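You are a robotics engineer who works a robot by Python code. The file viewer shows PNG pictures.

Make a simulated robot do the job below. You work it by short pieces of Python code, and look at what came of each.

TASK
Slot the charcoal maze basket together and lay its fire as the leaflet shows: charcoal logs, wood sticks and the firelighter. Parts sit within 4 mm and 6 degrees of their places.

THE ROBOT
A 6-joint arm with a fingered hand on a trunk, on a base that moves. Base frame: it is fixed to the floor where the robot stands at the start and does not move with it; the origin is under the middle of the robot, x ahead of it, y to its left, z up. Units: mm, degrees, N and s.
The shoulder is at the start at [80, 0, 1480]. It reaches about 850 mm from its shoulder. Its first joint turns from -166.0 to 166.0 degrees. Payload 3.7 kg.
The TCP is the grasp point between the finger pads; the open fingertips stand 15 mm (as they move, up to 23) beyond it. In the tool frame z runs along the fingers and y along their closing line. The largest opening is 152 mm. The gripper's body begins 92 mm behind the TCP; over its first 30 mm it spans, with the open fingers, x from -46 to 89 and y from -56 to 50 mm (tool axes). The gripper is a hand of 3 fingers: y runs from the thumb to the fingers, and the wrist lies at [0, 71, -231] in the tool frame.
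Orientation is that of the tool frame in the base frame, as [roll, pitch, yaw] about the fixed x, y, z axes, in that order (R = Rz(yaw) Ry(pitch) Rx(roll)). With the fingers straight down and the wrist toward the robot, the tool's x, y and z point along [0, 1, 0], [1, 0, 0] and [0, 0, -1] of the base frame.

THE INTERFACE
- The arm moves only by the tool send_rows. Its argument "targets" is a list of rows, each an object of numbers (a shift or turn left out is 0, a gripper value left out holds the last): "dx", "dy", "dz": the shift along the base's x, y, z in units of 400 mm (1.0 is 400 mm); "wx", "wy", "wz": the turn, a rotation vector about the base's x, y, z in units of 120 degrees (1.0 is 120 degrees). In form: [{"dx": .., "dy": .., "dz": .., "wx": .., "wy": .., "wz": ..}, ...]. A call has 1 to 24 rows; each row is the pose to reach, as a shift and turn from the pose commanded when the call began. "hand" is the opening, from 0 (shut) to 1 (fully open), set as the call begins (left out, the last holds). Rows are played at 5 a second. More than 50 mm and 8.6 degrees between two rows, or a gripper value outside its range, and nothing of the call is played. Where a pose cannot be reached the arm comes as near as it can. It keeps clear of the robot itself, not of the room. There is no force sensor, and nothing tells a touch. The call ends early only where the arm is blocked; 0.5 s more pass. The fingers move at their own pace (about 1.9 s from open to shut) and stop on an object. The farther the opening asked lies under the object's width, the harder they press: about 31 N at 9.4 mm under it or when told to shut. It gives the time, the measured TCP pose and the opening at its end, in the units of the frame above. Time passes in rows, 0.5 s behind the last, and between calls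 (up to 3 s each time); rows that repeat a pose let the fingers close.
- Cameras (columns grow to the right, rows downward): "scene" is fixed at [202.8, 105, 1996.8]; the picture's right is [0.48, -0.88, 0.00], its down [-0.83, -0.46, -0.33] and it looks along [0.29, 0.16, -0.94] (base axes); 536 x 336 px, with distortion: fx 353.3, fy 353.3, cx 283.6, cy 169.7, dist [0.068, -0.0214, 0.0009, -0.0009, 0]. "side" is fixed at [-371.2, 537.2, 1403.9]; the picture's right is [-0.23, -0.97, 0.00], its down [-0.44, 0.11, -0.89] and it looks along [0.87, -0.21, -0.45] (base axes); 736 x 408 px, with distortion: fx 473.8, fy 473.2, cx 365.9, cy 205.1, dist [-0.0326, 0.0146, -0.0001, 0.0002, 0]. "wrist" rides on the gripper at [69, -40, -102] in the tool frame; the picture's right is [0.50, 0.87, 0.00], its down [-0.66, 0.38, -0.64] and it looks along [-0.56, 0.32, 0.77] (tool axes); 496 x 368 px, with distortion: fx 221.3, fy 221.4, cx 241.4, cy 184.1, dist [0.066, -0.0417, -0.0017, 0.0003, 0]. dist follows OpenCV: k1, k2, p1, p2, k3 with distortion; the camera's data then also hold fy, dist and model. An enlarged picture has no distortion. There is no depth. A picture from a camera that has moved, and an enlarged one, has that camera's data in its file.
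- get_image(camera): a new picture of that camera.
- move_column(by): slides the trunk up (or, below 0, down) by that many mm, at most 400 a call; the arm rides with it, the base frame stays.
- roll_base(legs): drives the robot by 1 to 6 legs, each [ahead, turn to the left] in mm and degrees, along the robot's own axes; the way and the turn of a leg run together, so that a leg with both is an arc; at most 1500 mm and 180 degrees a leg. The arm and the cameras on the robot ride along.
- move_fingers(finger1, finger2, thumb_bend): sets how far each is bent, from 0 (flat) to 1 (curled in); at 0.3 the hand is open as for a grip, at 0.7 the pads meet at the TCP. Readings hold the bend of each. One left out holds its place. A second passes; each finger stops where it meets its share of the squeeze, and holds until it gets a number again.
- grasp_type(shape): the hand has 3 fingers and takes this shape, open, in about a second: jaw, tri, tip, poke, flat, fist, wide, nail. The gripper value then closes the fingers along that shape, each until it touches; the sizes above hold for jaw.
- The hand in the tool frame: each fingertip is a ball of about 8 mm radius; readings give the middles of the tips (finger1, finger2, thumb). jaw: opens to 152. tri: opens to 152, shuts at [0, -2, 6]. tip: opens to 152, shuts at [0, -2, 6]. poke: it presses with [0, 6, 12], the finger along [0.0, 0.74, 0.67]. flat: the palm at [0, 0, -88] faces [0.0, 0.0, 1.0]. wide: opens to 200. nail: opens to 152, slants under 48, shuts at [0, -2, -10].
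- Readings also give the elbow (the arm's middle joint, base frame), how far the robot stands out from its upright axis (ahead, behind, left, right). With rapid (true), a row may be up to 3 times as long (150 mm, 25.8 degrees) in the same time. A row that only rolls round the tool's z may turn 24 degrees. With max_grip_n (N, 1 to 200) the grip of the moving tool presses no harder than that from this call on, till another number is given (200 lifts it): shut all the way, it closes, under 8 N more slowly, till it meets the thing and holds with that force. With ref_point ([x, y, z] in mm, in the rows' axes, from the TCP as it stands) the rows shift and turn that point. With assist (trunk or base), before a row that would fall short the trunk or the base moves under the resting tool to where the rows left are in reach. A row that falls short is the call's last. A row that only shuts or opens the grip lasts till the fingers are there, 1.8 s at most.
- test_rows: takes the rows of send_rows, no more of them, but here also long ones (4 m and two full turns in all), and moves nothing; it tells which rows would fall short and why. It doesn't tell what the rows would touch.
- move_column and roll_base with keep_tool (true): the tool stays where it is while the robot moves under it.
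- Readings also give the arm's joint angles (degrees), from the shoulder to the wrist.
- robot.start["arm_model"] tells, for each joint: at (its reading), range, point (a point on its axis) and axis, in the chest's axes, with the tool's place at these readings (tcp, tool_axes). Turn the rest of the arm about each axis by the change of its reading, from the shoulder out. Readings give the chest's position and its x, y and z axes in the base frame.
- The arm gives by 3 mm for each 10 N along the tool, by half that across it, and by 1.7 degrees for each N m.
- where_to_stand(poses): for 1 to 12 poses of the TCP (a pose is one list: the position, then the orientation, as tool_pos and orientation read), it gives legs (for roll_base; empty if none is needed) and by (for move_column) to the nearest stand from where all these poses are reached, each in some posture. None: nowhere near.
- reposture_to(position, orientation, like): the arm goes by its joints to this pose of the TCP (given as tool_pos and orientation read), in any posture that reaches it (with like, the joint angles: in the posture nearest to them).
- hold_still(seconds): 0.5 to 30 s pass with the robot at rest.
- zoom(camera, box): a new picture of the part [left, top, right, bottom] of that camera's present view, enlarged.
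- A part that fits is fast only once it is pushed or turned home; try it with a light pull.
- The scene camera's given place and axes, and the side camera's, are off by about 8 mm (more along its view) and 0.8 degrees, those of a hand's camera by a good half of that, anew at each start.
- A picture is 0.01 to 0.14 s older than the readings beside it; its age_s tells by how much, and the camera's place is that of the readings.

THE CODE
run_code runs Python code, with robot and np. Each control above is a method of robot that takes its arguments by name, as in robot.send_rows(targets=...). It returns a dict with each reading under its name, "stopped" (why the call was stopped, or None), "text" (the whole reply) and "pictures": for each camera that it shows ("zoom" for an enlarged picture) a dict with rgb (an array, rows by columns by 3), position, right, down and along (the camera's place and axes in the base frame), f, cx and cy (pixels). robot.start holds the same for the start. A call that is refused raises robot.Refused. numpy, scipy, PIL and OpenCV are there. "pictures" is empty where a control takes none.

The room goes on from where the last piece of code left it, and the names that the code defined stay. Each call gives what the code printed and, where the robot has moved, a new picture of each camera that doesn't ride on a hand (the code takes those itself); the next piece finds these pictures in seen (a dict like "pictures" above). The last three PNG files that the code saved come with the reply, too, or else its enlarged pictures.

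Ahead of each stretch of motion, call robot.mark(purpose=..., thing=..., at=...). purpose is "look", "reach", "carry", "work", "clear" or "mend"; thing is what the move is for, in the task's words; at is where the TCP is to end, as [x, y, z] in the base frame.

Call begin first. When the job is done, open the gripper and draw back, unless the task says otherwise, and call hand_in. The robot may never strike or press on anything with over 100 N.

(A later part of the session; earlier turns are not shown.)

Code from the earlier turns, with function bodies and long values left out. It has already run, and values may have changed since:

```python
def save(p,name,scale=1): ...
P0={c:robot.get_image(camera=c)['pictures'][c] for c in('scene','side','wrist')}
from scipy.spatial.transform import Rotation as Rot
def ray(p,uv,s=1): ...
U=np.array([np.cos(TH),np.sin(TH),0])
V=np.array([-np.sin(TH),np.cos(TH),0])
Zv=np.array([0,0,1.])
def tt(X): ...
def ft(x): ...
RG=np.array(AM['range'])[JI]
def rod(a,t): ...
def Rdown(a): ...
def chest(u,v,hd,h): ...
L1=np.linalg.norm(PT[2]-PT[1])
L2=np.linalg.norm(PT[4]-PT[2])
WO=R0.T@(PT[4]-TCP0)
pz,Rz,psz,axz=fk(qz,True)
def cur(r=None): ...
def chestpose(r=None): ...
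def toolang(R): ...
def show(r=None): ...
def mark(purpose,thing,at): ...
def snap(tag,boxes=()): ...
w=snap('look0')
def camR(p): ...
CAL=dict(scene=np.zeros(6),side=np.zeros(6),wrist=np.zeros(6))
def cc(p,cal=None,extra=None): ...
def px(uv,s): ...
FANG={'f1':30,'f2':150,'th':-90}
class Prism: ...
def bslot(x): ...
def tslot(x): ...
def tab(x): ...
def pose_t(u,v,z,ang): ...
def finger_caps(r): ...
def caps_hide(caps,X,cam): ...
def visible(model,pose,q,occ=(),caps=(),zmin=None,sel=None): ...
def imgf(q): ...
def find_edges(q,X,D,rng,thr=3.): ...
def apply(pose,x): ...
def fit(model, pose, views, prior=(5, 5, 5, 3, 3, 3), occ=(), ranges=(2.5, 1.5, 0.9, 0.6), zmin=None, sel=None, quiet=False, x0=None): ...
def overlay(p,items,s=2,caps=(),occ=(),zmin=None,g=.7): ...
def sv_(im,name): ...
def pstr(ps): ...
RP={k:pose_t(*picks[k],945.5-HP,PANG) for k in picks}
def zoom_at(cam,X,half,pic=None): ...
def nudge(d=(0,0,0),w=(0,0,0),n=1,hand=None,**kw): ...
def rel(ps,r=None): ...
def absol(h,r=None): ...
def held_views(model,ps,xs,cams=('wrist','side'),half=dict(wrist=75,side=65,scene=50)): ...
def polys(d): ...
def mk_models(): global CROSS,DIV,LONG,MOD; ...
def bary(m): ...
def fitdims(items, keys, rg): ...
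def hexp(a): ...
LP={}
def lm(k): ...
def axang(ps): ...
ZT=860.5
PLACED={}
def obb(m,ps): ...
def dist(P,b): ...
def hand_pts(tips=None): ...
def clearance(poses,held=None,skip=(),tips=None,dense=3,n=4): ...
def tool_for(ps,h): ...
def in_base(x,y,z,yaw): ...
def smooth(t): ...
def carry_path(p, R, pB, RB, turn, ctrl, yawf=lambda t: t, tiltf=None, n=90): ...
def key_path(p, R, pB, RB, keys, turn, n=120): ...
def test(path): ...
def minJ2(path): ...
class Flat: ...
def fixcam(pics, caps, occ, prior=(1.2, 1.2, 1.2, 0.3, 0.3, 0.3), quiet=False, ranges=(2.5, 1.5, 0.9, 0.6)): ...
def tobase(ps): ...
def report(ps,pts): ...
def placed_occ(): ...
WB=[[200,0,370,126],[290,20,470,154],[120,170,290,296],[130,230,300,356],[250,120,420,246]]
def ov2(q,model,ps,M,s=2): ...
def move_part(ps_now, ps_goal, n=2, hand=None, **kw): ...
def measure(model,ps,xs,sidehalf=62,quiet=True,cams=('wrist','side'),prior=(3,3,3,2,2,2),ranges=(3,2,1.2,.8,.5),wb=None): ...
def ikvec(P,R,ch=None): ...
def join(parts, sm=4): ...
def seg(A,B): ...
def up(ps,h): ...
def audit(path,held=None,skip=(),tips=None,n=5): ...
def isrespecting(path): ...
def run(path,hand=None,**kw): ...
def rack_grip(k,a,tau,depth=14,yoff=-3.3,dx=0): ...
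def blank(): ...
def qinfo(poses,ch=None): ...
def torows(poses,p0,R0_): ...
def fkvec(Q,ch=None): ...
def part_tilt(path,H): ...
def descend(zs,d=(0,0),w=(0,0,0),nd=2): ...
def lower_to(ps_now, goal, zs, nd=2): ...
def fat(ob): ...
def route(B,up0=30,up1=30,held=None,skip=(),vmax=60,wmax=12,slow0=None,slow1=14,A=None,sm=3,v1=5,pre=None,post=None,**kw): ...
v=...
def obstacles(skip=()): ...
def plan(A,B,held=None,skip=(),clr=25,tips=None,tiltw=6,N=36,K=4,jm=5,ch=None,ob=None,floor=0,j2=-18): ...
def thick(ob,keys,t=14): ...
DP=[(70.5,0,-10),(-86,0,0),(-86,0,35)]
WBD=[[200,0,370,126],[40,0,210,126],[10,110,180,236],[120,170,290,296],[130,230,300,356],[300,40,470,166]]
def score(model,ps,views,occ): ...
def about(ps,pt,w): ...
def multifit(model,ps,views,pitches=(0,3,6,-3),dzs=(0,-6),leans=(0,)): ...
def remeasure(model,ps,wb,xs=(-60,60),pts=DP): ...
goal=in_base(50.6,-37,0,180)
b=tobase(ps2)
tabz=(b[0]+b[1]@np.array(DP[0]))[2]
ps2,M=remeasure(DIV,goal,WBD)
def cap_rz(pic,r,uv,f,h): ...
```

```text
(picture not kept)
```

```python
import inspect, time
names=['upd','cur','show','basepose','chestpose','chest','toolang','mark','turn_line','line_arc','nudge','descend','play','run','route','plan','join','seg','up','resample','polyline','torows','audit','test','check','qinfo','ikvec','ikfast','fkvec','obstacles','fat','thick','clearance','hand_pts','part_tilt','rel','absol','tool_for','in_base','tobase','report','move_part','lower_to','zm','zoom_at','snap','save','sv_','gam','blank','cc','proj','ray','onz','fit','fixcam','measure','remeasure','multifit','score','held_views','overlay','ov2','Prism','rack_grip','finger_caps','cap_rz','Rdown','Rgrip','Rg','lm','axang']
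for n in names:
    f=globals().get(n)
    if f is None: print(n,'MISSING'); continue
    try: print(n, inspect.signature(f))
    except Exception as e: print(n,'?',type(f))
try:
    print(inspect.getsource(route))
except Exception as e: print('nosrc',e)
show()
```

```text
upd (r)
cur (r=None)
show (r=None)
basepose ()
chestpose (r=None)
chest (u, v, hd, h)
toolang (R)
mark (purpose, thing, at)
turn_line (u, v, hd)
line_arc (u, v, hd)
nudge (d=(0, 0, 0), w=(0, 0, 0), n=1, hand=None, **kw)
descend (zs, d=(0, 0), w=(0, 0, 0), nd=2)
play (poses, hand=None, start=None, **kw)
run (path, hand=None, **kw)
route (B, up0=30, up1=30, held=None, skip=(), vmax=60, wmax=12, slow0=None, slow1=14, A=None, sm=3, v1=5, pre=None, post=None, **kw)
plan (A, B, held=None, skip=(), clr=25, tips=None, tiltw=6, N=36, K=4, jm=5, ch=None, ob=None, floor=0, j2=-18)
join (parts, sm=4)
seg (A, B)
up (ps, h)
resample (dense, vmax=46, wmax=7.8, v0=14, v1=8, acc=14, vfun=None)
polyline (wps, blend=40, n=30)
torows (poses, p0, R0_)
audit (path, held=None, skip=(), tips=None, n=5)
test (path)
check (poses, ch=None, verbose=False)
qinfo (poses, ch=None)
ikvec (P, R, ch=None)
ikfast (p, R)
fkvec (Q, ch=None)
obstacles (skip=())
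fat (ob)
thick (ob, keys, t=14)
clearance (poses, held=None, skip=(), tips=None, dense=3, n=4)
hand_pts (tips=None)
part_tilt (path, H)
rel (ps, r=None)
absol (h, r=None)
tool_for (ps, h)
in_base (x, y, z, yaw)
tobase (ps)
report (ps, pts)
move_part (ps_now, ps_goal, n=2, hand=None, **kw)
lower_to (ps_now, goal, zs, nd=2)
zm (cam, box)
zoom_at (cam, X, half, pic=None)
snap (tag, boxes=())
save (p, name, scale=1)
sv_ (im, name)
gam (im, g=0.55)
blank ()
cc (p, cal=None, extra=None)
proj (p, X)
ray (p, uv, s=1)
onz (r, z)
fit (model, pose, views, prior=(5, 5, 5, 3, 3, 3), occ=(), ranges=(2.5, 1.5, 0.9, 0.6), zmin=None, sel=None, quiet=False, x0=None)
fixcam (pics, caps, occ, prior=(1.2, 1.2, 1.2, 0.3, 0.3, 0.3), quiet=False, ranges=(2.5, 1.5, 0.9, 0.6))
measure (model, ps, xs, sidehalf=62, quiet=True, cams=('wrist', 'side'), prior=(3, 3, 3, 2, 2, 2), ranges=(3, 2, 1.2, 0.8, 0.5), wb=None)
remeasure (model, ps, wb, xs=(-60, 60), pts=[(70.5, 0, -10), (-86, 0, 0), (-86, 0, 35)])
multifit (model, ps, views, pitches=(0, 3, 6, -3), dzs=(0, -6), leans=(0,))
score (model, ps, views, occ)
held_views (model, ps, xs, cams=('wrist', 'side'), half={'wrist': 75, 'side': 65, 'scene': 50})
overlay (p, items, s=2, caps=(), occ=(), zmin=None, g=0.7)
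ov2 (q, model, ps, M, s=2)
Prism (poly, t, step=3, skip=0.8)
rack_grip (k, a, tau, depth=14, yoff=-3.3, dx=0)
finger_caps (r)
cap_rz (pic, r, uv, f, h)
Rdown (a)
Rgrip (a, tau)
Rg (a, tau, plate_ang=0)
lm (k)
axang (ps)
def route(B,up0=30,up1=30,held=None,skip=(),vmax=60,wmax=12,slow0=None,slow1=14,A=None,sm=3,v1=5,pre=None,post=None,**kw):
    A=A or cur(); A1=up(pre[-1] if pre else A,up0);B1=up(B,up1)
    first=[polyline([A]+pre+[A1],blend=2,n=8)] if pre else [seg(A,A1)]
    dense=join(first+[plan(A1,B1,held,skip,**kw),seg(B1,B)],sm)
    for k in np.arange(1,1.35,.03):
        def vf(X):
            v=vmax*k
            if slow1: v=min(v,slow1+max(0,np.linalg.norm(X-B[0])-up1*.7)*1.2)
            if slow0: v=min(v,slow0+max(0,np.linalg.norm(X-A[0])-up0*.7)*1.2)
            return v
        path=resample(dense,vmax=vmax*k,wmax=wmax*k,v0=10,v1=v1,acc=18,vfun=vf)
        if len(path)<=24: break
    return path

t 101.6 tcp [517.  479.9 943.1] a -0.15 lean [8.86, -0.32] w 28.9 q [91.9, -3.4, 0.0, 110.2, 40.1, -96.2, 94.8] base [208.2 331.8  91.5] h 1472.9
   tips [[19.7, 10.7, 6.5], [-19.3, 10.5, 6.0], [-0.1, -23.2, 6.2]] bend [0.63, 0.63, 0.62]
at 102 s; pictures: none, as the robot has not moved
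```

```python
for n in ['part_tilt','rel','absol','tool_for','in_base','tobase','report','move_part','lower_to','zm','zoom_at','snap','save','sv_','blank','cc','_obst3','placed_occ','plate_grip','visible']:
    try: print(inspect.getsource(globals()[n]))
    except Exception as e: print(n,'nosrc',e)
print(RG, WO, L1, L2, CAL, WB, WBD)
print({k:(np.round(tt(v[0])),np.round(v[2])) for k,v in obstacles().items()})
v=snap('x'); save(v['side'],'a.png',1.5); save(v['scene'],'b.png',2); save(v['wrist'],'c.png',2)
```

```text
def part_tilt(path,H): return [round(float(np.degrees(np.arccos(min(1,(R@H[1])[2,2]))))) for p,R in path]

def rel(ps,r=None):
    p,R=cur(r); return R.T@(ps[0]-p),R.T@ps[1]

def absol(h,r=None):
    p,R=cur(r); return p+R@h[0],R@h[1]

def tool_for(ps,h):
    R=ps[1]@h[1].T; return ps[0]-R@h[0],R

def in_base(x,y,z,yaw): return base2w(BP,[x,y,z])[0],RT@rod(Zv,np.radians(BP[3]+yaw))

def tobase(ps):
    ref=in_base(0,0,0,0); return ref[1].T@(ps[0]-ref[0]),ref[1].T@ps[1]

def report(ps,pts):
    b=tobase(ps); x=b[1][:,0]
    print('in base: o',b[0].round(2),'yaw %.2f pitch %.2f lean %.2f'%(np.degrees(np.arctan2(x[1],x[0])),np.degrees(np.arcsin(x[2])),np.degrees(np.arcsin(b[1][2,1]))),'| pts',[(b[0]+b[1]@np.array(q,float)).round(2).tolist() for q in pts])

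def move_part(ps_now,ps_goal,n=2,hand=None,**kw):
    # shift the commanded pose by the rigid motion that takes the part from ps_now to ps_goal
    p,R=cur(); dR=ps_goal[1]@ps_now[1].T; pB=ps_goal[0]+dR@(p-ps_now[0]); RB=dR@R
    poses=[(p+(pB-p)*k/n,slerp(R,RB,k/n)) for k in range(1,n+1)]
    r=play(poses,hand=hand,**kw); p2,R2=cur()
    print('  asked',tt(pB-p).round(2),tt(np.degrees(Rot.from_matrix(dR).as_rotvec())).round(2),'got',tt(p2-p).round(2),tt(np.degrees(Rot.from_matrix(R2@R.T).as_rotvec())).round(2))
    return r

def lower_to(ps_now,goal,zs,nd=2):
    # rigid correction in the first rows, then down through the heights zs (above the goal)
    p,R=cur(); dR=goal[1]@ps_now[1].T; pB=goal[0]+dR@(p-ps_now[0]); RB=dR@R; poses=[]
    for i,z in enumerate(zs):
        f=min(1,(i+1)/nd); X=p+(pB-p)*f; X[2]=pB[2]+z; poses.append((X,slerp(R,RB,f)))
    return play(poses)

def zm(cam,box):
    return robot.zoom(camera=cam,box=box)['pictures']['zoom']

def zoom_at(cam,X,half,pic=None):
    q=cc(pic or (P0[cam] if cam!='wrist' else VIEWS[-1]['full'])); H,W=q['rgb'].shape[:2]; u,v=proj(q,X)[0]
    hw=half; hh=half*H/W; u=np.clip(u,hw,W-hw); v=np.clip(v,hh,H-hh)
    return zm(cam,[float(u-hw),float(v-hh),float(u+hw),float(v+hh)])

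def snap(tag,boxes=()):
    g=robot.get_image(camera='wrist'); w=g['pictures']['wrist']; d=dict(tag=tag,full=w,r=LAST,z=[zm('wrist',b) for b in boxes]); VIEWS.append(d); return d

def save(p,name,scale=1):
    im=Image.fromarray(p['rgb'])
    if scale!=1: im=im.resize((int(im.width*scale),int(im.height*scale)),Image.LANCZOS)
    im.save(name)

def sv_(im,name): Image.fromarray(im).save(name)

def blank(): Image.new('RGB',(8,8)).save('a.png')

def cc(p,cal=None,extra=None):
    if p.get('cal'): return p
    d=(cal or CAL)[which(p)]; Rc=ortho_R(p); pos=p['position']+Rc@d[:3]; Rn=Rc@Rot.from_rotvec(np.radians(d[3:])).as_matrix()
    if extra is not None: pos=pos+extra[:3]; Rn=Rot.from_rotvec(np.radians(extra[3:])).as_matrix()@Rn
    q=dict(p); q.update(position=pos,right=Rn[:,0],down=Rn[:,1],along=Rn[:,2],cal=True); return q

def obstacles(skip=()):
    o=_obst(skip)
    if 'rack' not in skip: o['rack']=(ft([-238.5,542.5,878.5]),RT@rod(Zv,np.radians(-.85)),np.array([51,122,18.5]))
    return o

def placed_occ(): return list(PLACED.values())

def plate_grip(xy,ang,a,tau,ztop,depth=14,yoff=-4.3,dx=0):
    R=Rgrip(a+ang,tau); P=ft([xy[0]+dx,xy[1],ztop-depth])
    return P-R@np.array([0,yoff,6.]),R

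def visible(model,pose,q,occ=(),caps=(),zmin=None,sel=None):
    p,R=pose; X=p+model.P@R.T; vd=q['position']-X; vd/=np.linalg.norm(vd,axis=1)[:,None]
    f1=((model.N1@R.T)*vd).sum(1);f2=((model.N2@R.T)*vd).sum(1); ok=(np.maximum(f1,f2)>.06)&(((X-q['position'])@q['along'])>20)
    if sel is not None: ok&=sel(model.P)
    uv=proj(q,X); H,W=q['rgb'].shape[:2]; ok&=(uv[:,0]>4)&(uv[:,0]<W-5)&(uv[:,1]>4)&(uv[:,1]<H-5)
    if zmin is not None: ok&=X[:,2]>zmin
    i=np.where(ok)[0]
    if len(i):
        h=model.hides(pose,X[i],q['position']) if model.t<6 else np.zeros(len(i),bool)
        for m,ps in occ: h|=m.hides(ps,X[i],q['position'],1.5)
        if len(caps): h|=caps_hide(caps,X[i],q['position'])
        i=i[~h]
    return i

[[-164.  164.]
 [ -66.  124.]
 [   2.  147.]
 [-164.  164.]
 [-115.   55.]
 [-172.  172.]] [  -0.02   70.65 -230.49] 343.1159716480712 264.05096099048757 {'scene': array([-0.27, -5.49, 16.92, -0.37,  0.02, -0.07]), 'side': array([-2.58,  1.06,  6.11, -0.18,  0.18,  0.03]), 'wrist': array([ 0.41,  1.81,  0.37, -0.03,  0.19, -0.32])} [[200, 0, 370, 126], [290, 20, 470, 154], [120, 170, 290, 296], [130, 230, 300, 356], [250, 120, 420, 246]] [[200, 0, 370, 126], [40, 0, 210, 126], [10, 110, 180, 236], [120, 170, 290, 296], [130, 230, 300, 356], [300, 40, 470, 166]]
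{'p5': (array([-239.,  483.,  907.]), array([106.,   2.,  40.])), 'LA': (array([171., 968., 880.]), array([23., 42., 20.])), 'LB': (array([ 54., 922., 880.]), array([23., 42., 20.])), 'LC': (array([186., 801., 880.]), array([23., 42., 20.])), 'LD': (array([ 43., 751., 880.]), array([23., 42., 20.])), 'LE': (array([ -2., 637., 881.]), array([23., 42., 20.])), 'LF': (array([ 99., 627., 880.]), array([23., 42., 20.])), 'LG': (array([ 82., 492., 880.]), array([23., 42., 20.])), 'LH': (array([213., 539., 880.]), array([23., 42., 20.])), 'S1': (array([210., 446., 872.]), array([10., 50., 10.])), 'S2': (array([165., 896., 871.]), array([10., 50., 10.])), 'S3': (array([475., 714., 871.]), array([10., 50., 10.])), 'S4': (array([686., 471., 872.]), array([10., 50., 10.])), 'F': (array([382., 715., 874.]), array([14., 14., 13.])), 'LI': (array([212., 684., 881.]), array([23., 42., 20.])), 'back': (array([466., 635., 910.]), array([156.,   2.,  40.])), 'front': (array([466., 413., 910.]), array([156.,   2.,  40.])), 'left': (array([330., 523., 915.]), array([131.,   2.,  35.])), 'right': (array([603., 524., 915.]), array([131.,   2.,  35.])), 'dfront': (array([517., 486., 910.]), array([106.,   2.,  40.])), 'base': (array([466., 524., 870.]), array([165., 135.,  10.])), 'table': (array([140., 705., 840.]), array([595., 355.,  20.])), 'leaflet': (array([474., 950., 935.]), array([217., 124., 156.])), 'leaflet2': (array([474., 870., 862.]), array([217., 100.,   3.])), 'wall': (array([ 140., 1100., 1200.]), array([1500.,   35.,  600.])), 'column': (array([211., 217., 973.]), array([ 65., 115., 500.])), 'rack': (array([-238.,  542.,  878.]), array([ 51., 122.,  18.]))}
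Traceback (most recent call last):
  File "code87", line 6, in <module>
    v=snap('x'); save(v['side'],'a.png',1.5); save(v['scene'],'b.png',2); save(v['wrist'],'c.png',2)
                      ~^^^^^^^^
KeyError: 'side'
at 102 s; pictures: none, as the robot has not moved
```

```python
def pics():
    return {c:robot.get_image(camera=c)['pictures'][c] for c in ('side','scene','wrist')}
v=pics(); save(v['side'],'a.png',1.7); save(v['scene'],'b.png',2); save(v['wrist'],'c.png',2)
```

```text
at 102 s; pictures: a.png, b.png, c.png
```

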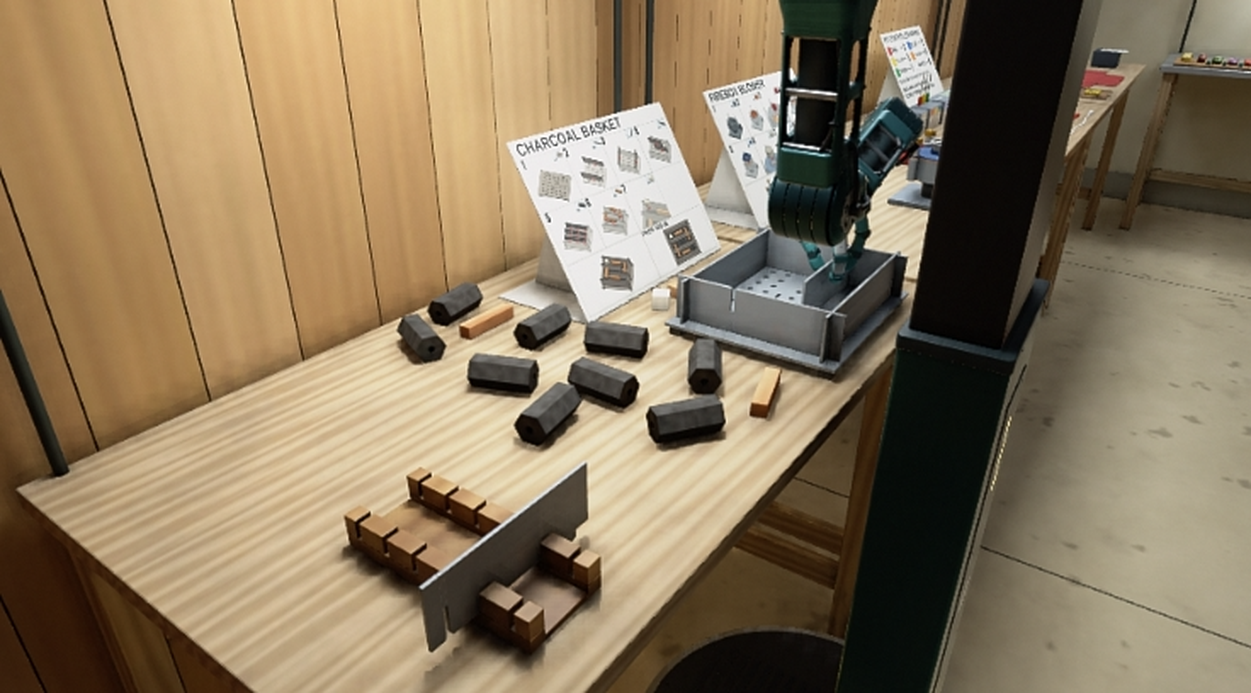

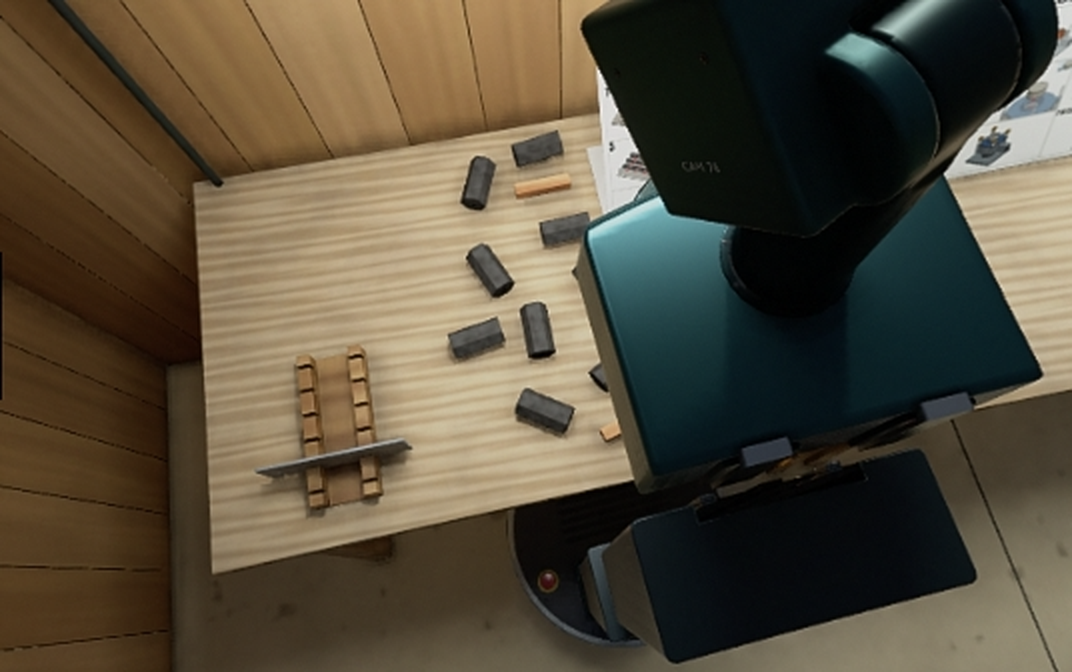

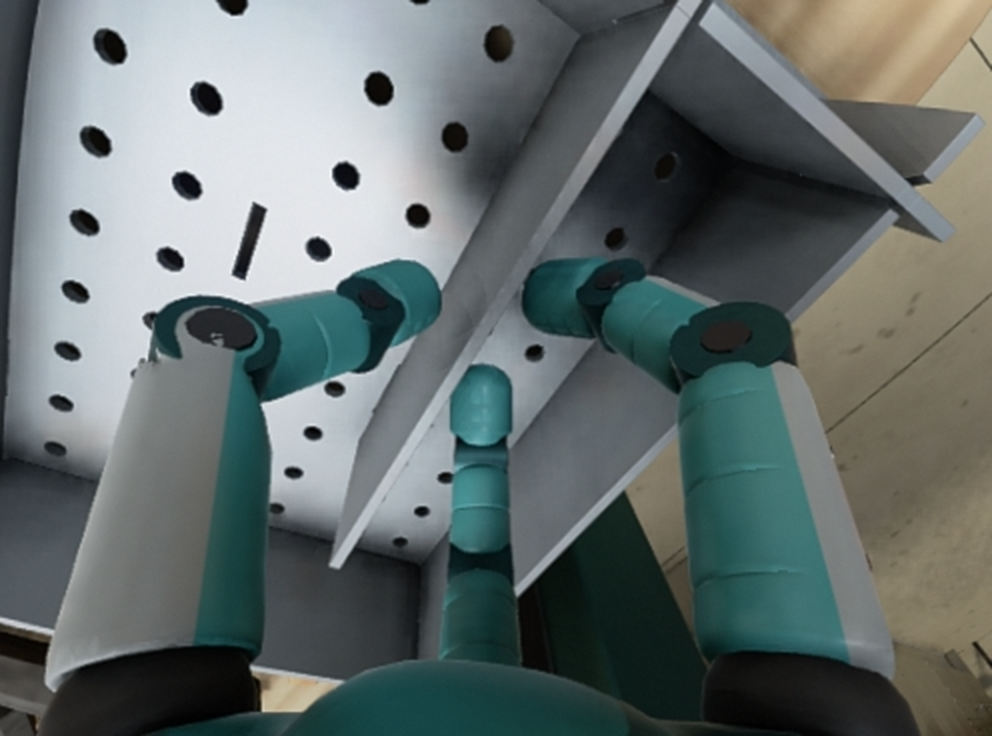

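```python
def chain(f,rt,zt=6.):
    ph=np.radians(np.interp(rt,[8,21,84,110],[-41,-33,7,25] if f=='th' else [-60,-50,7,25]))
    D=np.array([rt,zt])-24*np.array([np.sin(ph),np.cos(ph)]); B=np.array([38,-88.]); d=np.linalg.norm(D-B); l1,l2=49.4,35.
    d=min(d,l1+l2-.01); al=np.arccos((l1*l1+d*d-l2*l2)/(2*l1*d)); b=np.arctan2(*(D-B))+al
    return [B,B+l1*np.array([np.sin(b),np.cos(b)]),D,np.array([rt,zt])]
for f in('th','f1'):
    for rt in(21,40,58,66,84): print(f,rt,np.round(chain(f,rt),1).tolist())
def finger_caps(r):
    p,R=cur(r); out=[]
    for f,t in zip(('f1','f2','th'),r['fingertips']):
        a=np.radians(FANG[f]); e=np.array([np.cos(a),np.sin(a),0]); rt=np.array(t)@e
        J=chain(f,rt,t[2]); J[3]=J[3]+np.array([1.,0])
        J=[p+R@(e*x+np.array([0,0,z])) for x,z in J]; out+=[(J[i],J[i+1],12.5) for i in range(3)]
    out.append((p+R@np.array([0,0,-130.]),p+R@np.array([0,20,-160.]),50)); out.append((p+R@np.array([0,20,-160.]),p+R@WO,48))
    out.append((p+R@WO,np.array(r['elbow']),45)); c,Rc=chestpose(r); out.append((np.array(r['elbow']),c+Rc@np.array([80,0,0]),55))
    return out
def tips_r(r1,r2=None,r3=None):
    r2=r1 if r2 is None else r2; r3=r1 if r3 is None else r3
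    return [[r*np.cos(np.radians(FANG[f])),r*np.sin(np.radians(FANG[f])),6.] for f,r in zip(('f1','f2','th'),(r1,r2,r3))]
print(Rz.round(3))
# J6 as a function of rho, radius, trunk height, lean
for h in(1479,1380,1280):
    ch=chest(0,0,90,h)
    for rad in(300,400,500,600):
        row=[]
        for rho in(0,30,60,90,120,150,180):
            P=ft([0,80+rad,ZT+25]);R=Rdown(rho+.01); q,D=ikvec(P[None],R[None],ch); row.append('%5.0f/%3.0f/%3d'%(q[0,4],q[0,1],D[0]))
        print(h,rad,' '.join(row))
```

```text
th 21 [[38.0, -88.0], [55.5, -41.8], [34.1, -14.1], [21.0, 6.0]]
th 40 [[38.0, -88.0], [65.6, -47.0], [48.6, -16.4], [40.0, 6.0]]
th 58 [[38.0, -88.0], [71.2, -51.4], [62.0, -17.7], [58.0, 6.0]]
th 66 [[38.0, -88.0], [72.5, -52.6], [67.9, -17.9], [66.0, 6.0]]
th 84 [[38.0, -88.0], [71.2, -51.4], [81.1, -17.8], [84.0, 6.0]]
f1 21 [[38.0, -88.0], [54.0, -41.2], [39.4, -9.4], [21.0, 6.0]]
f1 40 [[38.0, -88.0], [65.4, -46.9], [53.0, -14.2], [40.0, 6.0]]
f1 58 [[38.0, -88.0], [71.2, -51.4], [64.8, -17.0], [58.0, 6.0]]
f1 66 [[38.0, -88.0], [72.4, -52.6], [69.9, -17.7], [66.0, 6.0]]
f1 84 [[38.0, -88.0], [71.2, -51.4], [81.1, -17.8], [84.0, 6.0]]
[[ 0.    0.77  0.64]
 [ 1.    0.   -0.  ]
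 [-0.    0.64 -0.77]]
1479 300   -53/-12/429   -63/ -9/436   -82/ -4/453  -101/  2/476  -116/  7/498  -126/ 11/513  -129/ 13/518
1479 400   -52/  5/490   -60/  7/497   -77/ 13/518   -93/ 20/544  -106/ 27/570  -112/ 33/588  -113/ 36/594
1479 500   -43/ 25/562   -50/ 27/570   -63/ 35/592   -74/ 48/621   -91/ 49/649  -102/ 51/669  -106/ 51/676
1479 600   -24/ 49/641   -36/ 49/650   -57/ 51/674   -77/ 52/704   -94/ 54/734  -106/ 55/755  -110/ 55/762
1380 300   -75/-10/349   -82/ -8/357   -99/ -3/378  -117/  3/405  -133/  9/431  -145/ 12/448  -151/ 13/455
1380 400   -73/  7/422   -79/  9/431   -94/ 13/454  -110/ 19/484  -125/ 25/512  -136/ 30/532  -140/ 31/539
1380 500   -65/ 23/504   -71/ 25/513   -84/ 31/538   -98/ 39/569  -105/ 50/600  -110/ 58/621  -114/ 59/628
1380 600   -46/ 46/591   -49/ 51/601   -62/ 58/626   -83/ 60/659  -100/ 61/690  -113/ 62/712  -117/ 62/720
1280 300  -100/ -0/282  -105/  2/291  -116/  6/317  -131/ 11/349  -146/ 16/378  -161/ 19/398  -171/ 20/405
1280 400   -94/ 14/367   -99/ 16/378  -109/ 20/404  -123/ 25/438  -139/ 30/469  -152/ 34/490  -159/ 35/498
1280 500   -84/ 29/459   -89/ 30/469   -99/ 35/496  -113/ 41/530  -125/ 48/563  -133/ 55/585  -135/ 58/593
1280 600   -68/ 46/554   -72/ 48/564   -80/ 57/591   -89/ 68/626  -107/ 69/659  -120/ 69/682  -125/ 70/690
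at 102 s; pictures: none, as the robot has not moved
```

```python
THIRD={'12':'th','t1':'f2','t2':'f1'}
def pair_pose(C,third_dir,pair,lean,r=58.3,zt=6.):
    # C: world point midway between the two gripping tips; third_dir: table angle toward the idle finger; lean raises the idle finger
    f=THIRD[pair]; a=third_dir+FANG[f]; R=Rdown(a); d=np.cos(np.radians(third_dir))*U+np.sin(np.radians(third_dir))*V
    R=rod(np.cross(d,Zv),np.radians(lean))@R; e=np.array([np.cos(np.radians(FANG[f])),np.sin(np.radians(FANG[f])),0])
    return C-R@(-e*r/2+np.array([0,0,zt])),R
def tilt_about(ps,X,axis,deg):
    Q=rod(axis,np.radians(deg)); return X+Q@(ps[0]-X),Q@ps[1]
print(FANG, LP['LA'][0], tt(LP['LA'][0]))
ps=pair_pose(ft([0,0,0]),90,'12',20); print(tt(ps[0]),toolang(ps[1]),[tt(ps[0]+ps[1]@np.array(t)).round(1) for t in tips_r(58.3)])
def marg(poses,ch):
    P=np.array([p for p,R in poses]);R=np.array([R for p,R in poses]); q,D=ikvec(P,R,ch); q[:,5]=(q[:,5]+180)%360-180
    m=np.minimum(np.minimum(q-RG[:,0],RG[:,1]-q).min(1),np.minimum(q[:,1]+19,(598-D)/3)); return m,q
logs=[k for k in LP if k[0]=='L']
def pick_opts(k,leans=(0,10,20,30)):
    c=tt(LP[k][0]);an=axang(LP[k]); return [((pr,s,l),pair_pose(ft([c[0],c[1],ZT+32]),an+s*90,pr,l)) for pr in THIRD for s in(1,-1) for l in leans]
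def place_poses(x,y,pr,s,l):
    C=in_base(x,y,32,0)[0]; out=[]
    if x==0: return [pair_pose(C,s*90,pr,l)]
    sg=np.sign(x); C0=C-sg*28*U; A=pair_pose(C0,s*90,pr,l); X=C0-sg*52*U; B=tilt_about(A,X,np.cross(sg*U,Zv),30)
    return [A,B,(B[0]+sg*28*U,B[1])]
slots=[(x,y) for y in(-74,0,74) for x in(-89,89,0)]
for sh in[(130,320),(200,320),(250,300),(130,400)]:
  for h in(1479,1400):
    ch=chest(sh[0],sh[1]-80,90,h); print('shoulder',sh,h)
    for pr in THIRD:
        for s in(1,-1):
            for l in(0,20):
                ms=[marg(place_poses(x,y,pr,s,l),ch) for x,y in slots]
                if sum(m.min()>2 for m,q in ms)>=3: print('  ',pr,s,l,[int(m.min()) for m,q in ms],'J7',int(ms[5][1][0,5]))
```

```text
{'f1': 30, 'f2': 150, 'th': -90} [836.17 517.24 860.45] [170.9  968.25 860.45]
[ 0.   25.34 15.61] 5.418796406835114e-17 [array([50.5,  0. ,  0. ]), array([-50.5,   0. ,   0. ]), array([ 0. , 82.2, 29.9])]
shoulder (130, 320) 1479
   12 1 0 [8, 16, 27, 16, 18, 31, 8, 9, 23] J7 114
   12 1 20 [11, 17, 25, 17, 18, 27, 15, 13, 27] J7 98
   12 -1 0 [-14, 9, 3, -14, 8, 0, -7, -3, 2] J7 -62
   t1 1 0 [9, 18, 25, 9, 18, 30, 7, 5, 16] J7 -105
   t1 1 20 [9, 9, 18, 13, 16, 24, 16, 21, 32] J7 -109
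   t2 -1 0 [2, 7, 10, -7, -3, -4, -1, -5, 1] J7 176
   t2 -1 20 [-7, 2, -1, -7, -7, -3, -3, 2, 6] J7 -175
shoulder (130, 320) 1400
   12 1 0 [-1, 17, 15, 7, 24, 22, 16, 23, 30] J7 123
   12 1 20 [4, 18, 16, 15, 20, 27, 23, 24, 32] J7 113
   t1 1 0 [-6, 18, 20, -5, 24, 17, -1, 18, 17] J7 -116
   t1 1 20 [-3, 10, 21, -2, 17, 25, 0, 26, 25] J7 -115
   t2 -1 0 [-2, 8, 7, -5, -7, -5, 2, -5, 0] J7 177
shoulder (200, 320) 1479
   12 1 0 [6, 5, 15, 12, 12, 21, 21, 20, 28] J7 120
   12 1 20 [3, 5, 13, 6, 7, 15, 12, 13, 20] J7 102
   t1 1 0 [4, 10, 16, 3, 20, 23, 6, 17, 22] J7 -101
   t1 1 20 [0, 0, 7, 8, 8, 15, 12, 18, 24] J7 -102
   t2 -1 0 [-4, -3, 5, -4, -5, -3, 5, 2, 10] J7 -175
   t2 -1 20 [-3, -2, -7, -5, -2, 3, 2, 6, 12] J7 -168
shoulder (200, 320) 1400
   12 1 0 [-2, 8, 14, 7, 14, 22, 15, 23, 29] J7 130
   12 1 20 [3, 6, 14, 7, 8, 16, 13, 14, 21] J7 117
   t1 1 0 [-11, 10, 13, -11, 16, 10, -8, 16, 9] J7 -112
   t1 1 20 [-7, 0, 11, -6, 9, 18, -4, 19, 19] J7 -109
   t2 -1 0 [-6, -3, 3, 0, -5, -4, 8, 0, 6] J7 -176
shoulder (250, 300) 1479
   12 1 0 [0, 0, 9, 9, 8, 16, 19, 18, 25] J7 128
   12 1 20 [-4, -2, 5, 0, 1, 9, 8, 9, 15] J7 107
   t1 1 0 [0, 8, 13, 0, 20, 16, 3, 20, 16] J7 -94
   t1 1 20 [-4, -4, 2, 6, 6, 11, 10, 18, 22] J7 -92
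   t2 -1 0 [-10, -8, -6, 0, 0, 6, 11, 11, 15] J7 -162
   t2 -1 20 [-7, -5, 3, 2, 4, 12, 10, 13, 19] J7 -159
shoulder (250, 300) 1400
   12 1 0 [1, 2, 12, 10, 11, 18, 13, 21, 27] J7 137
   12 1 20 [-4, -2, 6, 1, 2, 10, 9, 10, 17] J7 121
   t1 1 0 [-15, 9, 7, -15, 11, 4, -12, 11, 4] J7 -106
   t1 1 20 [-8, -3, 5, -8, 7, 14, -6, 19, 14] J7 -100
   t2 -1 0 [-8, -9, -6, 2, -2, 6, 11, 7, 15] J7 -165
   t2 -1 20 [-7, -5, -3, -3, -1, 4, 0, 5, 11] J7 -167
shoulder (130, 400) 1479
   12 1 0 [0, 14, 19, 8, 16, 27, 17, 19, 31] J7 105
   12 1 20 [0, 17, 13, 10, 17, 24, 16, 18, 27] J7 92
   12 -1 0 [-10, 14, 9, -14, 10, 3, -14, 9, 0] J7 -73
   12 -1 20 [-10, 8, 2, -14, 3, -3, -12, -8, -3] J7 -66
   t1 1 0 [9, 10, 18, 9, 17, 24, 9, 19, 30] J7 -115
   t1 1 20 [5, 5, 15, 8, 9, 18, 13, 15, 23] J7 -122
   t2 -1 0 [4, 5, 15, 3, 7, 11, -7, -5, -3] J7 160
   t2 -1 20 [6, -2, 13, -6, 3, 0, -6, -7, -4] J7 172
shoulder (130, 400) 1400
   12 1 0 [-11, 9, 6, -2, 16, 14, 6, 23, 21] J7 116
   12 1 20 [-6, 9, 5, 3, 17, 15, 14, 19, 26] J7 107
   t1 1 0 [-4, 11, 21, -6, 18, 20, -5, 24, 17] J7 -125
   t1 1 20 [-4, 6, 18, -3, 10, 21, -2, 16, 25] J7 -126
   t2 -1 0 [0, 6, 17, -1, 7, 8, -6, -7, -4] J7 163
   t2 -1 20 [-3, 7, 15, -1, -6, 3, -6, -2, -6] J7 168
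at 102 s; pictures: none, as the robot has not moved
```

```python
for sh,h in[((130,320),1479),((130,320),1400),((130,360),1479),((130,360),1420),((130,410),1479),((130,410),1420),((70,340),1440)]:
    ch=chest(sh[0],sh[1]-80,90,h); print('shoulder',sh,h)
    for k in logs:
        o=[]
        for (pr,s,l),ps in pick_opts(k,(0,20)):
            if pr=='t2': continue
            m,q=marg([ps,up(ps,60)],ch)
            if m.min()>1: o.append('%s/%+d/%d m%d J7 %d'%(pr,s,l,m.min(),q[0,5]))
        print('   ',k,' | '.join(o))
```

```text
shoulder (130, 320) 1479
    LA 
    LB 
    LC 12/+1/0 m2 J7 167 | 12/+1/20 m8 J7 156 | t1/+1/20 m8 J7 -51 | t1/-1/0 m13 J7 96
    LD 12/+1/0 m9 J7 73 | 12/-1/0 m13 J7 -90 | 12/-1/20 m7 J7 -76 | t1/+1/0 m21 J7 -145 | t1/+1/20 m12 J7 -159
    LE 12/+1/0 m9 J7 -159 | 12/+1/20 m7 J7 -139 | t1/-1/0 m13 J7 122 | t1/-1/20 m14 J7 132
    LF 12/+1/0 m10 J7 93 | 12/+1/20 m6 J7 81 | 12/-1/0 m1 J7 -82 | t1/+1/0 m13 J7 -123 | t1/+1/20 m10 J7 -138
    LG 
    LH 12/+1/0 m4 J7 118 | t1/+1/0 m9 J7 -92
    LI 12/-1/0 m27 J7 -112 | 12/-1/20 m24 J7 -95
shoulder (130, 320) 1400
    LA 
    LB 
    LC 12/+1/20 m3 J7 165 | t1/+1/20 m3 J7 -61 | t1/-1/0 m13 J7 108 | t1/-1/20 m6 J7 113
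    LD 12/-1/0 m8 J7 -102 | 12/-1/20 m10 J7 -93 | t1/+1/0 m15 J7 -152 | t1/+1/20 m14 J7 -157
    LE 12/+1/0 m5 J7 -163 | 12/+1/20 m7 J7 -152 | t1/-1/0 m15 J7 131 | t1/-1/20 m1 J7 141
    LF t1/+1/0 m15 J7 -132 | t1/+1/20 m12 J7 -140
    LG 
    LH 12/+1/0 m5 J7 128
    LI 12/-1/0 m14 J7 -122 | 12/-1/20 m20 J7 -109
shoulder (130, 360) 1479
    LA 
    LB 
    LC 12/+1/0 m2 J7 167 | 12/+1/20 m9 J7 156 | t1/+1/20 m12 J7 -54 | t1/-1/0 m21 J7 98 | t1/-1/20 m3 J7 106
    LD 12/+1/0 m6 J7 78 | 12/+1/20 m2 J7 66 | 12/-1/0 m16 J7 -92 | 12/-1/20 m14 J7 -79 | t1/+1/0 m22 J7 -144 | t1/+1/20 m13 J7 -158
    LE 12/+1/0 m12 J7 -156 | 12/+1/20 m1 J7 -131 | t1/-1/0 m7 J7 124 | t1/-1/20 m13 J7 134
    LF 12/+1/0 m9 J7 93 | 12/+1/20 m3 J7 81 | t1/+1/0 m7 J7 -120 | t1/+1/20 m3 J7 -137
    LG 
    LH t1/+1/0 m3 J7 -92
    LI 12/-1/0 m21 J7 -113 | 12/-1/20 m17 J7 -95
shoulder (130, 360) 1420
    LA 12/+1/20 m3 J7 144
    LB t1/+1/20 m6 J7 -105
    LC 12/+1/20 m5 J7 162 | t1/+1/20 m3 J7 -62 | t1/-1/0 m12 J7 106 | t1/-1/20 m4 J7 115
    LD 12/-1/0 m7 J7 -100 | 12/-1/20 m8 J7 -91 | t1/+1/0 m18 J7 -149 | t1/+1/20 m14 J7 -157
    LE 12/+1/0 m9 J7 -159 | 12/+1/20 m1 J7 -142 | t1/-1/0 m8 J7 131 | t1/-1/20 m3 J7 141
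    LF t1/+1/0 m8 J7 -127 | t1/+1/20 m4 J7 -139
    LG 
    LH 
    LI 12/-1/0 m16 J7 -121 | 12/-1/20 m17 J7 -106
shoulder (130, 410) 1479
    LA 12/+1/20 m5 J7 134
    LB t1/+1/20 m9 J7 -102
    LC 12/+1/0 m3 J7 166 | 12/+1/20 m11 J7 153 | t1/+1/0 m1 J7 -61 | t1/+1/20 m9 J7 -57 | t1/-1/0 m17 J7 99 | t1/-1/20 m8 J7 110
    LD 12/+1/0 m4 J7 81 | 12/-1/0 m12 J7 -92 | 12/-1/20 m9 J7 -80 | t1/+1/0 m17 J7 -141 | t1/+1/20 m14 J7 -157
    LE 12/+1/0 m6 J7 -149 | t1/-1/20 m13 J7 136
    LF 12/+1/0 m5 J7 92
    LG 
    LH 
    LI 12/-1/0 m13 J7 -115 | 12/-1/20 m9 J7 -95
shoulder (130, 410) 1420
    LA 12/+1/20 m12 J7 152 | t1/-1/0 m2 J7 92
    LB 12/+1/0 m7 J7 110 | 12/+1/20 m11 J7 97 | t1/+1/0 m4 J7 -101 | t1/+1/20 m20 J7 -108
    LC 12/+1/0 m1 J7 168 | 12/+1/20 m6 J7 160 | t1/-1/0 m8 J7 107
    LD 12/-1/0 m3 J7 -100 | 12/-1/20 m3 J7 -92 | t1/+1/0 m18 J7 -146 | t1/+1/20 m16 J7 -155
    LE 12/+1/0 m7 J7 -153 | t1/-1/20 m3 J7 143
    LF 
    LG 
    LH 
    LI 12/-1/0 m14 J7 -123 | 12/-1/20 m9 J7 -106
shoulder (70, 340) 1440
    LA 
    LB 
    LC 12/+1/0 m9 J7 159 | 12/+1/20 m17 J7 147 | t1/+1/20 m12 J7 -64 | t1/-1/0 m14 J7 96
    LD 12/-1/0 m16 J7 -104 | 12/-1/20 m17 J7 -92 | t1/+1/0 m10 J7 -158 | t1/+1/20 m4 J7 -167
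    LE t1/-1/0 m9 J7 116 | t1/-1/20 m1 J7 129
    LF 12/-1/0 m1 J7 -96 | t1/+1/0 m7 J7 -138 | t1/+1/20 m7 J7 -154
    LG 
    LH 12/+1/0 m7 J7 111 | 12/+1/20 m6 J7 94 | t1/+1/0 m8 J7 -109
    LI 12/-1/0 m25 J7 -125 | 12/-1/20 m20 J7 -109
at 102 s; pictures: none, as the robot has not moved
```

```python
LEANS=(0,10,20,30)
def arr(ps): return np.array([p for p,R in ps]),np.array([R for p,R in ps])
OPT=[(pr,s,l) for pr in THIRD for s in(1,-1) for l in LEANS]
PK={k:arr([x for o,ps in pick_opts(k,LEANS) for x in (ps,up(ps,60))]) for k in logs}
def pp4(x,y,*o):
    p=place_poses(x,y,*o); p=p*3 if len(p)==1 else p
    return p+[up(p[0],80)]
PL=arr([p for x,y in slots for o in OPT for p in pp4(x,y,*o)])
def margv(P,R,ch):
    q,D=ikvec(P,R,ch); q[:,5]=(q[:,5]+180)%360-180
    return np.minimum(np.minimum(q-RG[:,0],RG[:,1]-q).min(1),np.minimum(q[:,1]+19,(598-D)/3)),q
same=np.array([[a[0]==b[0] and a[2]==b[2] for b in OPT] for a in OPT])
def stand_eval(u,v,h,mm=2):
    ch=chest(u,v-80,90,h); m,q=margv(*PL,ch); m=m.reshape(9,len(OPT),4); q=q.reshape(9,len(OPT),4,6)
    okp=(m.min(2)>mm)&(np.ptp(q[...,5],axis=2)<90); qp=q[:,:,0]; out={}
    for k in logs:
        mk,qk=margv(*PK[k],ch); mk=mk.reshape(-1,2).min(1); qk=qk[::2]
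        c=np.abs(qk[None,:,None,5]-qp[:,None,:,5])+0.; c=np.where(same[None]&(mk>mm)[None,:,None]&okp[:,None,:],c,999)
        out[k]=c
    return out
def div_eval(u,v,h):
    ch=chest(u,v-80,90,h); best=(-99,)
    for tau in(-10,-5,0,5,10):
        A=rack_grip('p5',180,tau,20,-3.5,2.4); H=(A[1].T@(RP['p5'][0]-A[0]),A[1].T@RP['p5'][1]); B=tool_for(in_base(-50.5,37,0,0),H)
        m,q=marg([A,up(A,60),B,up(B,90)],ch); best=max(best,(round(m.min(),1),tau))
    return best
rows=[]
for h in(1479,1430,1380):
  for v in(200,250,300,350,410):
    for u in(60,110,160,210,260,310):
        e=stand_eval(u,v,h); s=' '.join('%s%d:%3d'%(k[1],(e[k].min((1,2))<150).sum(),np.median(e[k].min((1,2)))) if e[k].min()<150 else '  -   ' for k in sorted(logs))
        print(h,u,v,s,'div',div_eval(u,v,h))
```

```text
G2:254 H9:  1 I2:174 div (np.float64(-17.8), -10)
1479 160 300   -      -    C9: 58 D9: 39 E2:200 F9: 12   -    H9:  7   -    div (np.float64(-23.6), -10)
1479 210 300   -      -    C7: 62 D9: 34 E3:194 F9: 12   -    H9: 15 I9: 59 div (np.float64(-29.2), -10)
1479 260 300   -      -    C4:195 D8: 33 E5: 68 F8: 14 G7: 68 H7: 21 I8: 53 div (np.float64(-34.6), -10)
1479 310 300   -      -    C3:207 D6: 63 E6: 73 F7: 18 G7: 61 H6: 28 I7: 52 div (np.float64(-39.6), -10)
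1479 60 350   -      -    C9: 36 D9: 47 E9: 86 F9: 26   -    H9:  3 I5: 71 div (np.float64(-14.6), 0)
1479 110 350   -      -    C9: 43 D9: 30 E1:226 F9: 14   -    H9: 13 I3:170 div (np.float64(-17.6), -10)
1479 160 350   -      -    C9: 56 D9: 31 E1:224 F9:  8   -    H9: 21 I1:173 div (np.float64(-23.2), -10)
1479 210 350   -      -    C7: 57 D9: 28 E3:185 F9:  5   -      -    I9: 52 div (np.float64(-28.8), -10)
1479 260 350   -      -    C4:204 D7: 33 E3:188 F7: 11 G5: 58 H2:999 I7: 53 div (np.float64(-34.6), -10)
1479 310 350   -      -    C3:219 D5: 61 E1:252 F5: 30 G5: 62 H4:206 I5: 66 div (np.float64(-40.4), -10)
1479 60 410 A5: 15 B9: 10 C9: 38 D9: 37   -    F2:174   -    H9:  5 I6: 64 div (np.float64(-12.1), -5)
1479 110 410 A8: 18 B9: 19 C9: 42 D9: 27 E4:234 F8: 15   -      -    I6: 60 div (np.float64(-15.3), -10)
1479 160 410 A8: 26 B7: 24 C8: 63 D9: 17 E2:232 F9:  2   -      -    I2:169 div (np.float64(-20.6), -10)
1479 210 410 A6: 50 B4:999 C5:111 D8: 14 E2:184 F8:  3   -      -    I7: 50 div (np.float64(-26.2), -10)
1479 260 410   -      -    C1:228 D6: 18   -    F6: 14 G2:999   -    I5: 65 div (np.float64(-32.4), -10)
1479 310 410   -      -    C2:999 D3:999   -    F4:999 G3:999   -    I3:999 div (np.float64(-39.2), -10)
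1430 60 200   -      -    C6: 20 D4:274 E7: 60 F7: 32   -    H7:  2   -    div (np.float64(-20.6), 10)
1430 110 200   -      -    C9: 30 D9: 59 E9: 57 F9: 26   -    H9:  1   -    div (np.float64(-17.6), 10)
1430 160 200   -      -    C9: 50 D9: 59 E5: 55 F9: 25   -    H9:  0   -    div (np.float64(-26.1), -10)
1430 210 200   -      -      -    D7: 56 E8: 58 F9: 23   -    H9:  2 I9: 65 div (np.float64(-31.7), -10)
1430 260 200   -      -      -      -    E9: 62 F9: 28 G3:208 H9:  5 I9: 70 div (np.float64(-36.7), -10)
1430 310 200   -      -      -      -    E1:226 F9: 31 G8: 90 H9:  9 I9: 74 div (np.float64(-42.0), -5)
1430 60 250   -      -    C9: 33 D7: 60   -    F9: 42   -    H9:  2   -    div (np.float64(-20.9), 10)
1430 110 250   -      -    C9: 42 D9: 49 E2:226 F9: 19   -    H9:  1   -    div (np.float64(-23.0), -10)
1430 160 250   -      -    C9: 55 D9: 53 E4:231 F9: 16   -    H9:  0   -    div (np.float64(-29.0), -10)
1430 210 250   -      -    C8: 55 D9: 45 E5: 63 F9: 18   -    H9:  8 I7: 67 div (np.float64(-34.5), -10)
1430 260 250   -      -    C7: 55 D8: 51 E7: 63 F9: 20 G6: 78 H9: 15 I8: 69 div (np.float64(-39.9), -10)
1430 310 250   -      -      -    D7: 68 E7: 67 F7: 29 G7: 89 H7: 22 I7: 64 div (np.float64(-44.8), -10)
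1430 60 300   -      -    C9: 37 D9: 51   -    F9: 32   -    H9:  1 I2:197 div (np.float64(-20.8), 10)
1430 110 300   -      -    C9: 46 D9: 40   -    F9: 23   -    H9:  1 I2:195 div (np.float64(-24.2), -10)
1430 160 300   -      -    C9: 54 D9: 37 E2:225 F9: 13   -    H9:  8   -    div (np.float64(-29.9), -10)
1430 210 300   -      -    C7: 55 D9: 38   -    F9: 12   -    H9: 14 I7: 61 div (np.float64(-35.5), -10)
1430 260 300   -      -    C7: 54 D8: 44   -    F8: 14 G7: 67 H7: 22 I7: 64 div (np.float64(-41.2), -10)
1430 310 300   -      -    C6: 56 D4:292   -    F6: 32 G4:276 H6: 31 I4:223 div (np.float64(-46.8), -10)
1430 60 350   -    B9:  2 C9: 38 D9: 43   -    F9: 24   -    H9:  1 I5: 66 div (np.float64(-21.1), 0)
1430 110 350 A9: 12 B9:  9 C9: 47 D9: 35 E1:242 F9: 14   -    H8:  4 I3:192 div (np.float64(-23.7), -10)
1430 160 350 A9: 23 B7: 13 C9: 57 D9: 32 E1:242 F9:  8   -      -    I2:194 div (np.float64(-29.2), -10)
1430 210 350 A7: 46 B5: 33 C5: 83 D8: 28 E1:216 F8:  8   -      -    I6: 52 div (np.float64(-34.9), -10)
1430 260 350   -      -    C3:232 D7: 32   -    F7: 11   -      -    I5: 84 div (np.float64(-40.8), -10)
1430 310 350   -      -    C4:234 D5: 59   -    F5: 30 G3:313   -    I3:304 div (np.float64(-47.2), -10)
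1430 60 410 A9: 33 B9:  1 C9: 41 D9: 33   -      -      -    H8:  6 I7: 60 div (np.float64(-18.8), -5)
1430 110 410 A9: 37 B9:  3 C9: 47 D9: 25   -      -      -      -    I6: 56 div (np.float64(-21.4), -10)
1430 160 410 A8: 48 B8:  3 C8: 64 D7: 25 E1:248 F8: 10   -      -    I2:189 div (np.float64(-26.6), -10)
1430 210 410 A3:222 B7:  9 C1:238 D7: 17 E1:205 F7:  4   -      -    I5: 57 div (np.float64(-32.2), -10)
1430 260 410   -    B2:999   -    D5: 36   -    F5: 14   -      -    I4:238 div (np.float64(-38.5), -10)
1430 310 410   -      -    C1:999 D1:999   -    F1:999 G1:999   -    I1:999 div (np.float64(-45.8), -10)
1380 60 200   -      -    C8: 33 D7: 62 E2:229 F9: 44   -    H9:  2   -    div (np.float64(-26.8), 10)
1380 110 200   -      -    C9: 36 D8: 63 E4:228 F9: 24   -    H9:  1   -    div (np.float64(-26.0), -10)
1380 160 200   -      -    C5: 54 D7: 57 E5: 57 F9: 24   -    H9:  1   -    div (np.float64(-32.2), -10)
1380 210 200   -      -      -    D7: 55 E7: 56 F9: 23   -    H9:  3 I7: 73 div (np.float64(-37.7), -10)
1380 260 200   -      -      -    D4:275 E7: 58 F9: 28 G1:229 H9:  6 I4:206 div (np.float64(-42.9), -10)
1380 310 200   -      -      -      -    E7: 62 F9: 31 G2:239 H9: 11 I9: 69 div (np.float64(-47.6), -10)
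1380 60 250   -      -    C9: 37 D8: 54 E1:233 F9: 37   -    H9:  2   -    div (np.float64(-26.7), 10)
1380 110 250   -      -    C9: 38 D7: 56 E2:239 F7: 39   -    H9:  1   -    div (np.float64(-28.6), -10)
1380 160 250   -      -    C8: 52 D9: 49   -    F9: 16   -    H9:  0   -    div (np.float64(-34.3), -10)
1380 210 250   -      -    C8: 52 D9: 52   -    F9: 18   -    H9:  5 I6: 68 div (np.float64(-39.7), -10)
1380 260 250   -      -    C6: 52 D3:290   -    F9: 20 G3:222 H9: 14 I3:214 div (np.float64(-45.0), -10)
1380 310 250   -      -    C6: 53 D1:296   -    F8: 22 G1:272 H6: 21 I1:233 div (np.float64(-50.1), -10)
1380 60 300   -      -    C9: 39 D8: 54   -    F8: 39   -    H9:  1 I2:216 div (np.float64(-27.3), 5)
1380 110 300   -      -    C9: 43 D7: 48   -    F7: 31   -    H9:  1 I2:215 div (np.float64(-29.3), -10)
1380 160 300   -      -    C7: 59 D6: 42   -    F9: 12   -    H8:  3   -    div (np.float64(-34.6), -10)
1380 210 300   -      -    C6: 61 D9: 36   -    F9: 12   -    H6: 14 I6: 61 div (np.float64(-39.8), -10)
1380 260 300   -      -    C4:270 D7: 49   -    F7: 18 G1:999 H6: 20 I1:223 div (np.float64(-44.9), -10)
1380 310 300   -      -    C3:304 D5: 66   -    F5: 35 G1:999 H3:999 I1:999 div (np.float64(-50.1), -10)
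1380 60 350 A9: 21 B8:  5 C9: 39 D8: 39   -    F8: 26   -    H9:  3 I3:210 div (np.float64(-26.9), 0)
1380 110 350 A9: 31 B6: 19 C9: 46 D6: 41   -    F6: 22   -    H5:  9 I2:214 div (np.float64(-28.5), -10)
1380 160 350 A8: 40 B6: 24   -    D6: 34 E1:260 F6: 15   -      -    I2:214 div (np.float64(-33.5), -10)
1380 210 350   -    B4:999 C1:247 D8: 24   -    F8:  7   -      -    I5: 65 div (np.float64(-38.4), -10)
1380 260 350   -    B2:999 C1:999 D4:999   -    F4:999   -      -    I1:999 div (np.float64(-43.4), -10)
1380 310 350   -      -      -    D3:999   -    F3:999   -      -      -    div (np.float64(-48.5), -10)
1380 60 410 A8: 37 B8:  4 C8: 41 D6: 39   -    F6: 39   -      -    I3:208 div (np.float64(-24.7), -5)
1380 110 410 A8: 41 B8:  4 C7: 46 D6: 30   -      -      -      -    I3:210 div (np.float64(-26.2), -10)
1380 160 410 A8: 49 B8:  8   -    D6: 24 E2:267 F4:999   -      -    I3:210 div (np.float64(-30.8), -10)
1380 210 410 A2:999 B5:  8   -    D3:999   -    F5:  9   -      -    I2:212 div (np.float64(-35.4), -10)
1380 260 410   -    B3:999   -    D3:999   -    F3:999   -      -      -    div (np.float64(-40.3), -10)
1380 310 410   -      -      -    D1:999   -    F1:999   -      -      -    div (np.float64(-45.5), -10)
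at 102 s; pictures: none, as the robot has not moved
```

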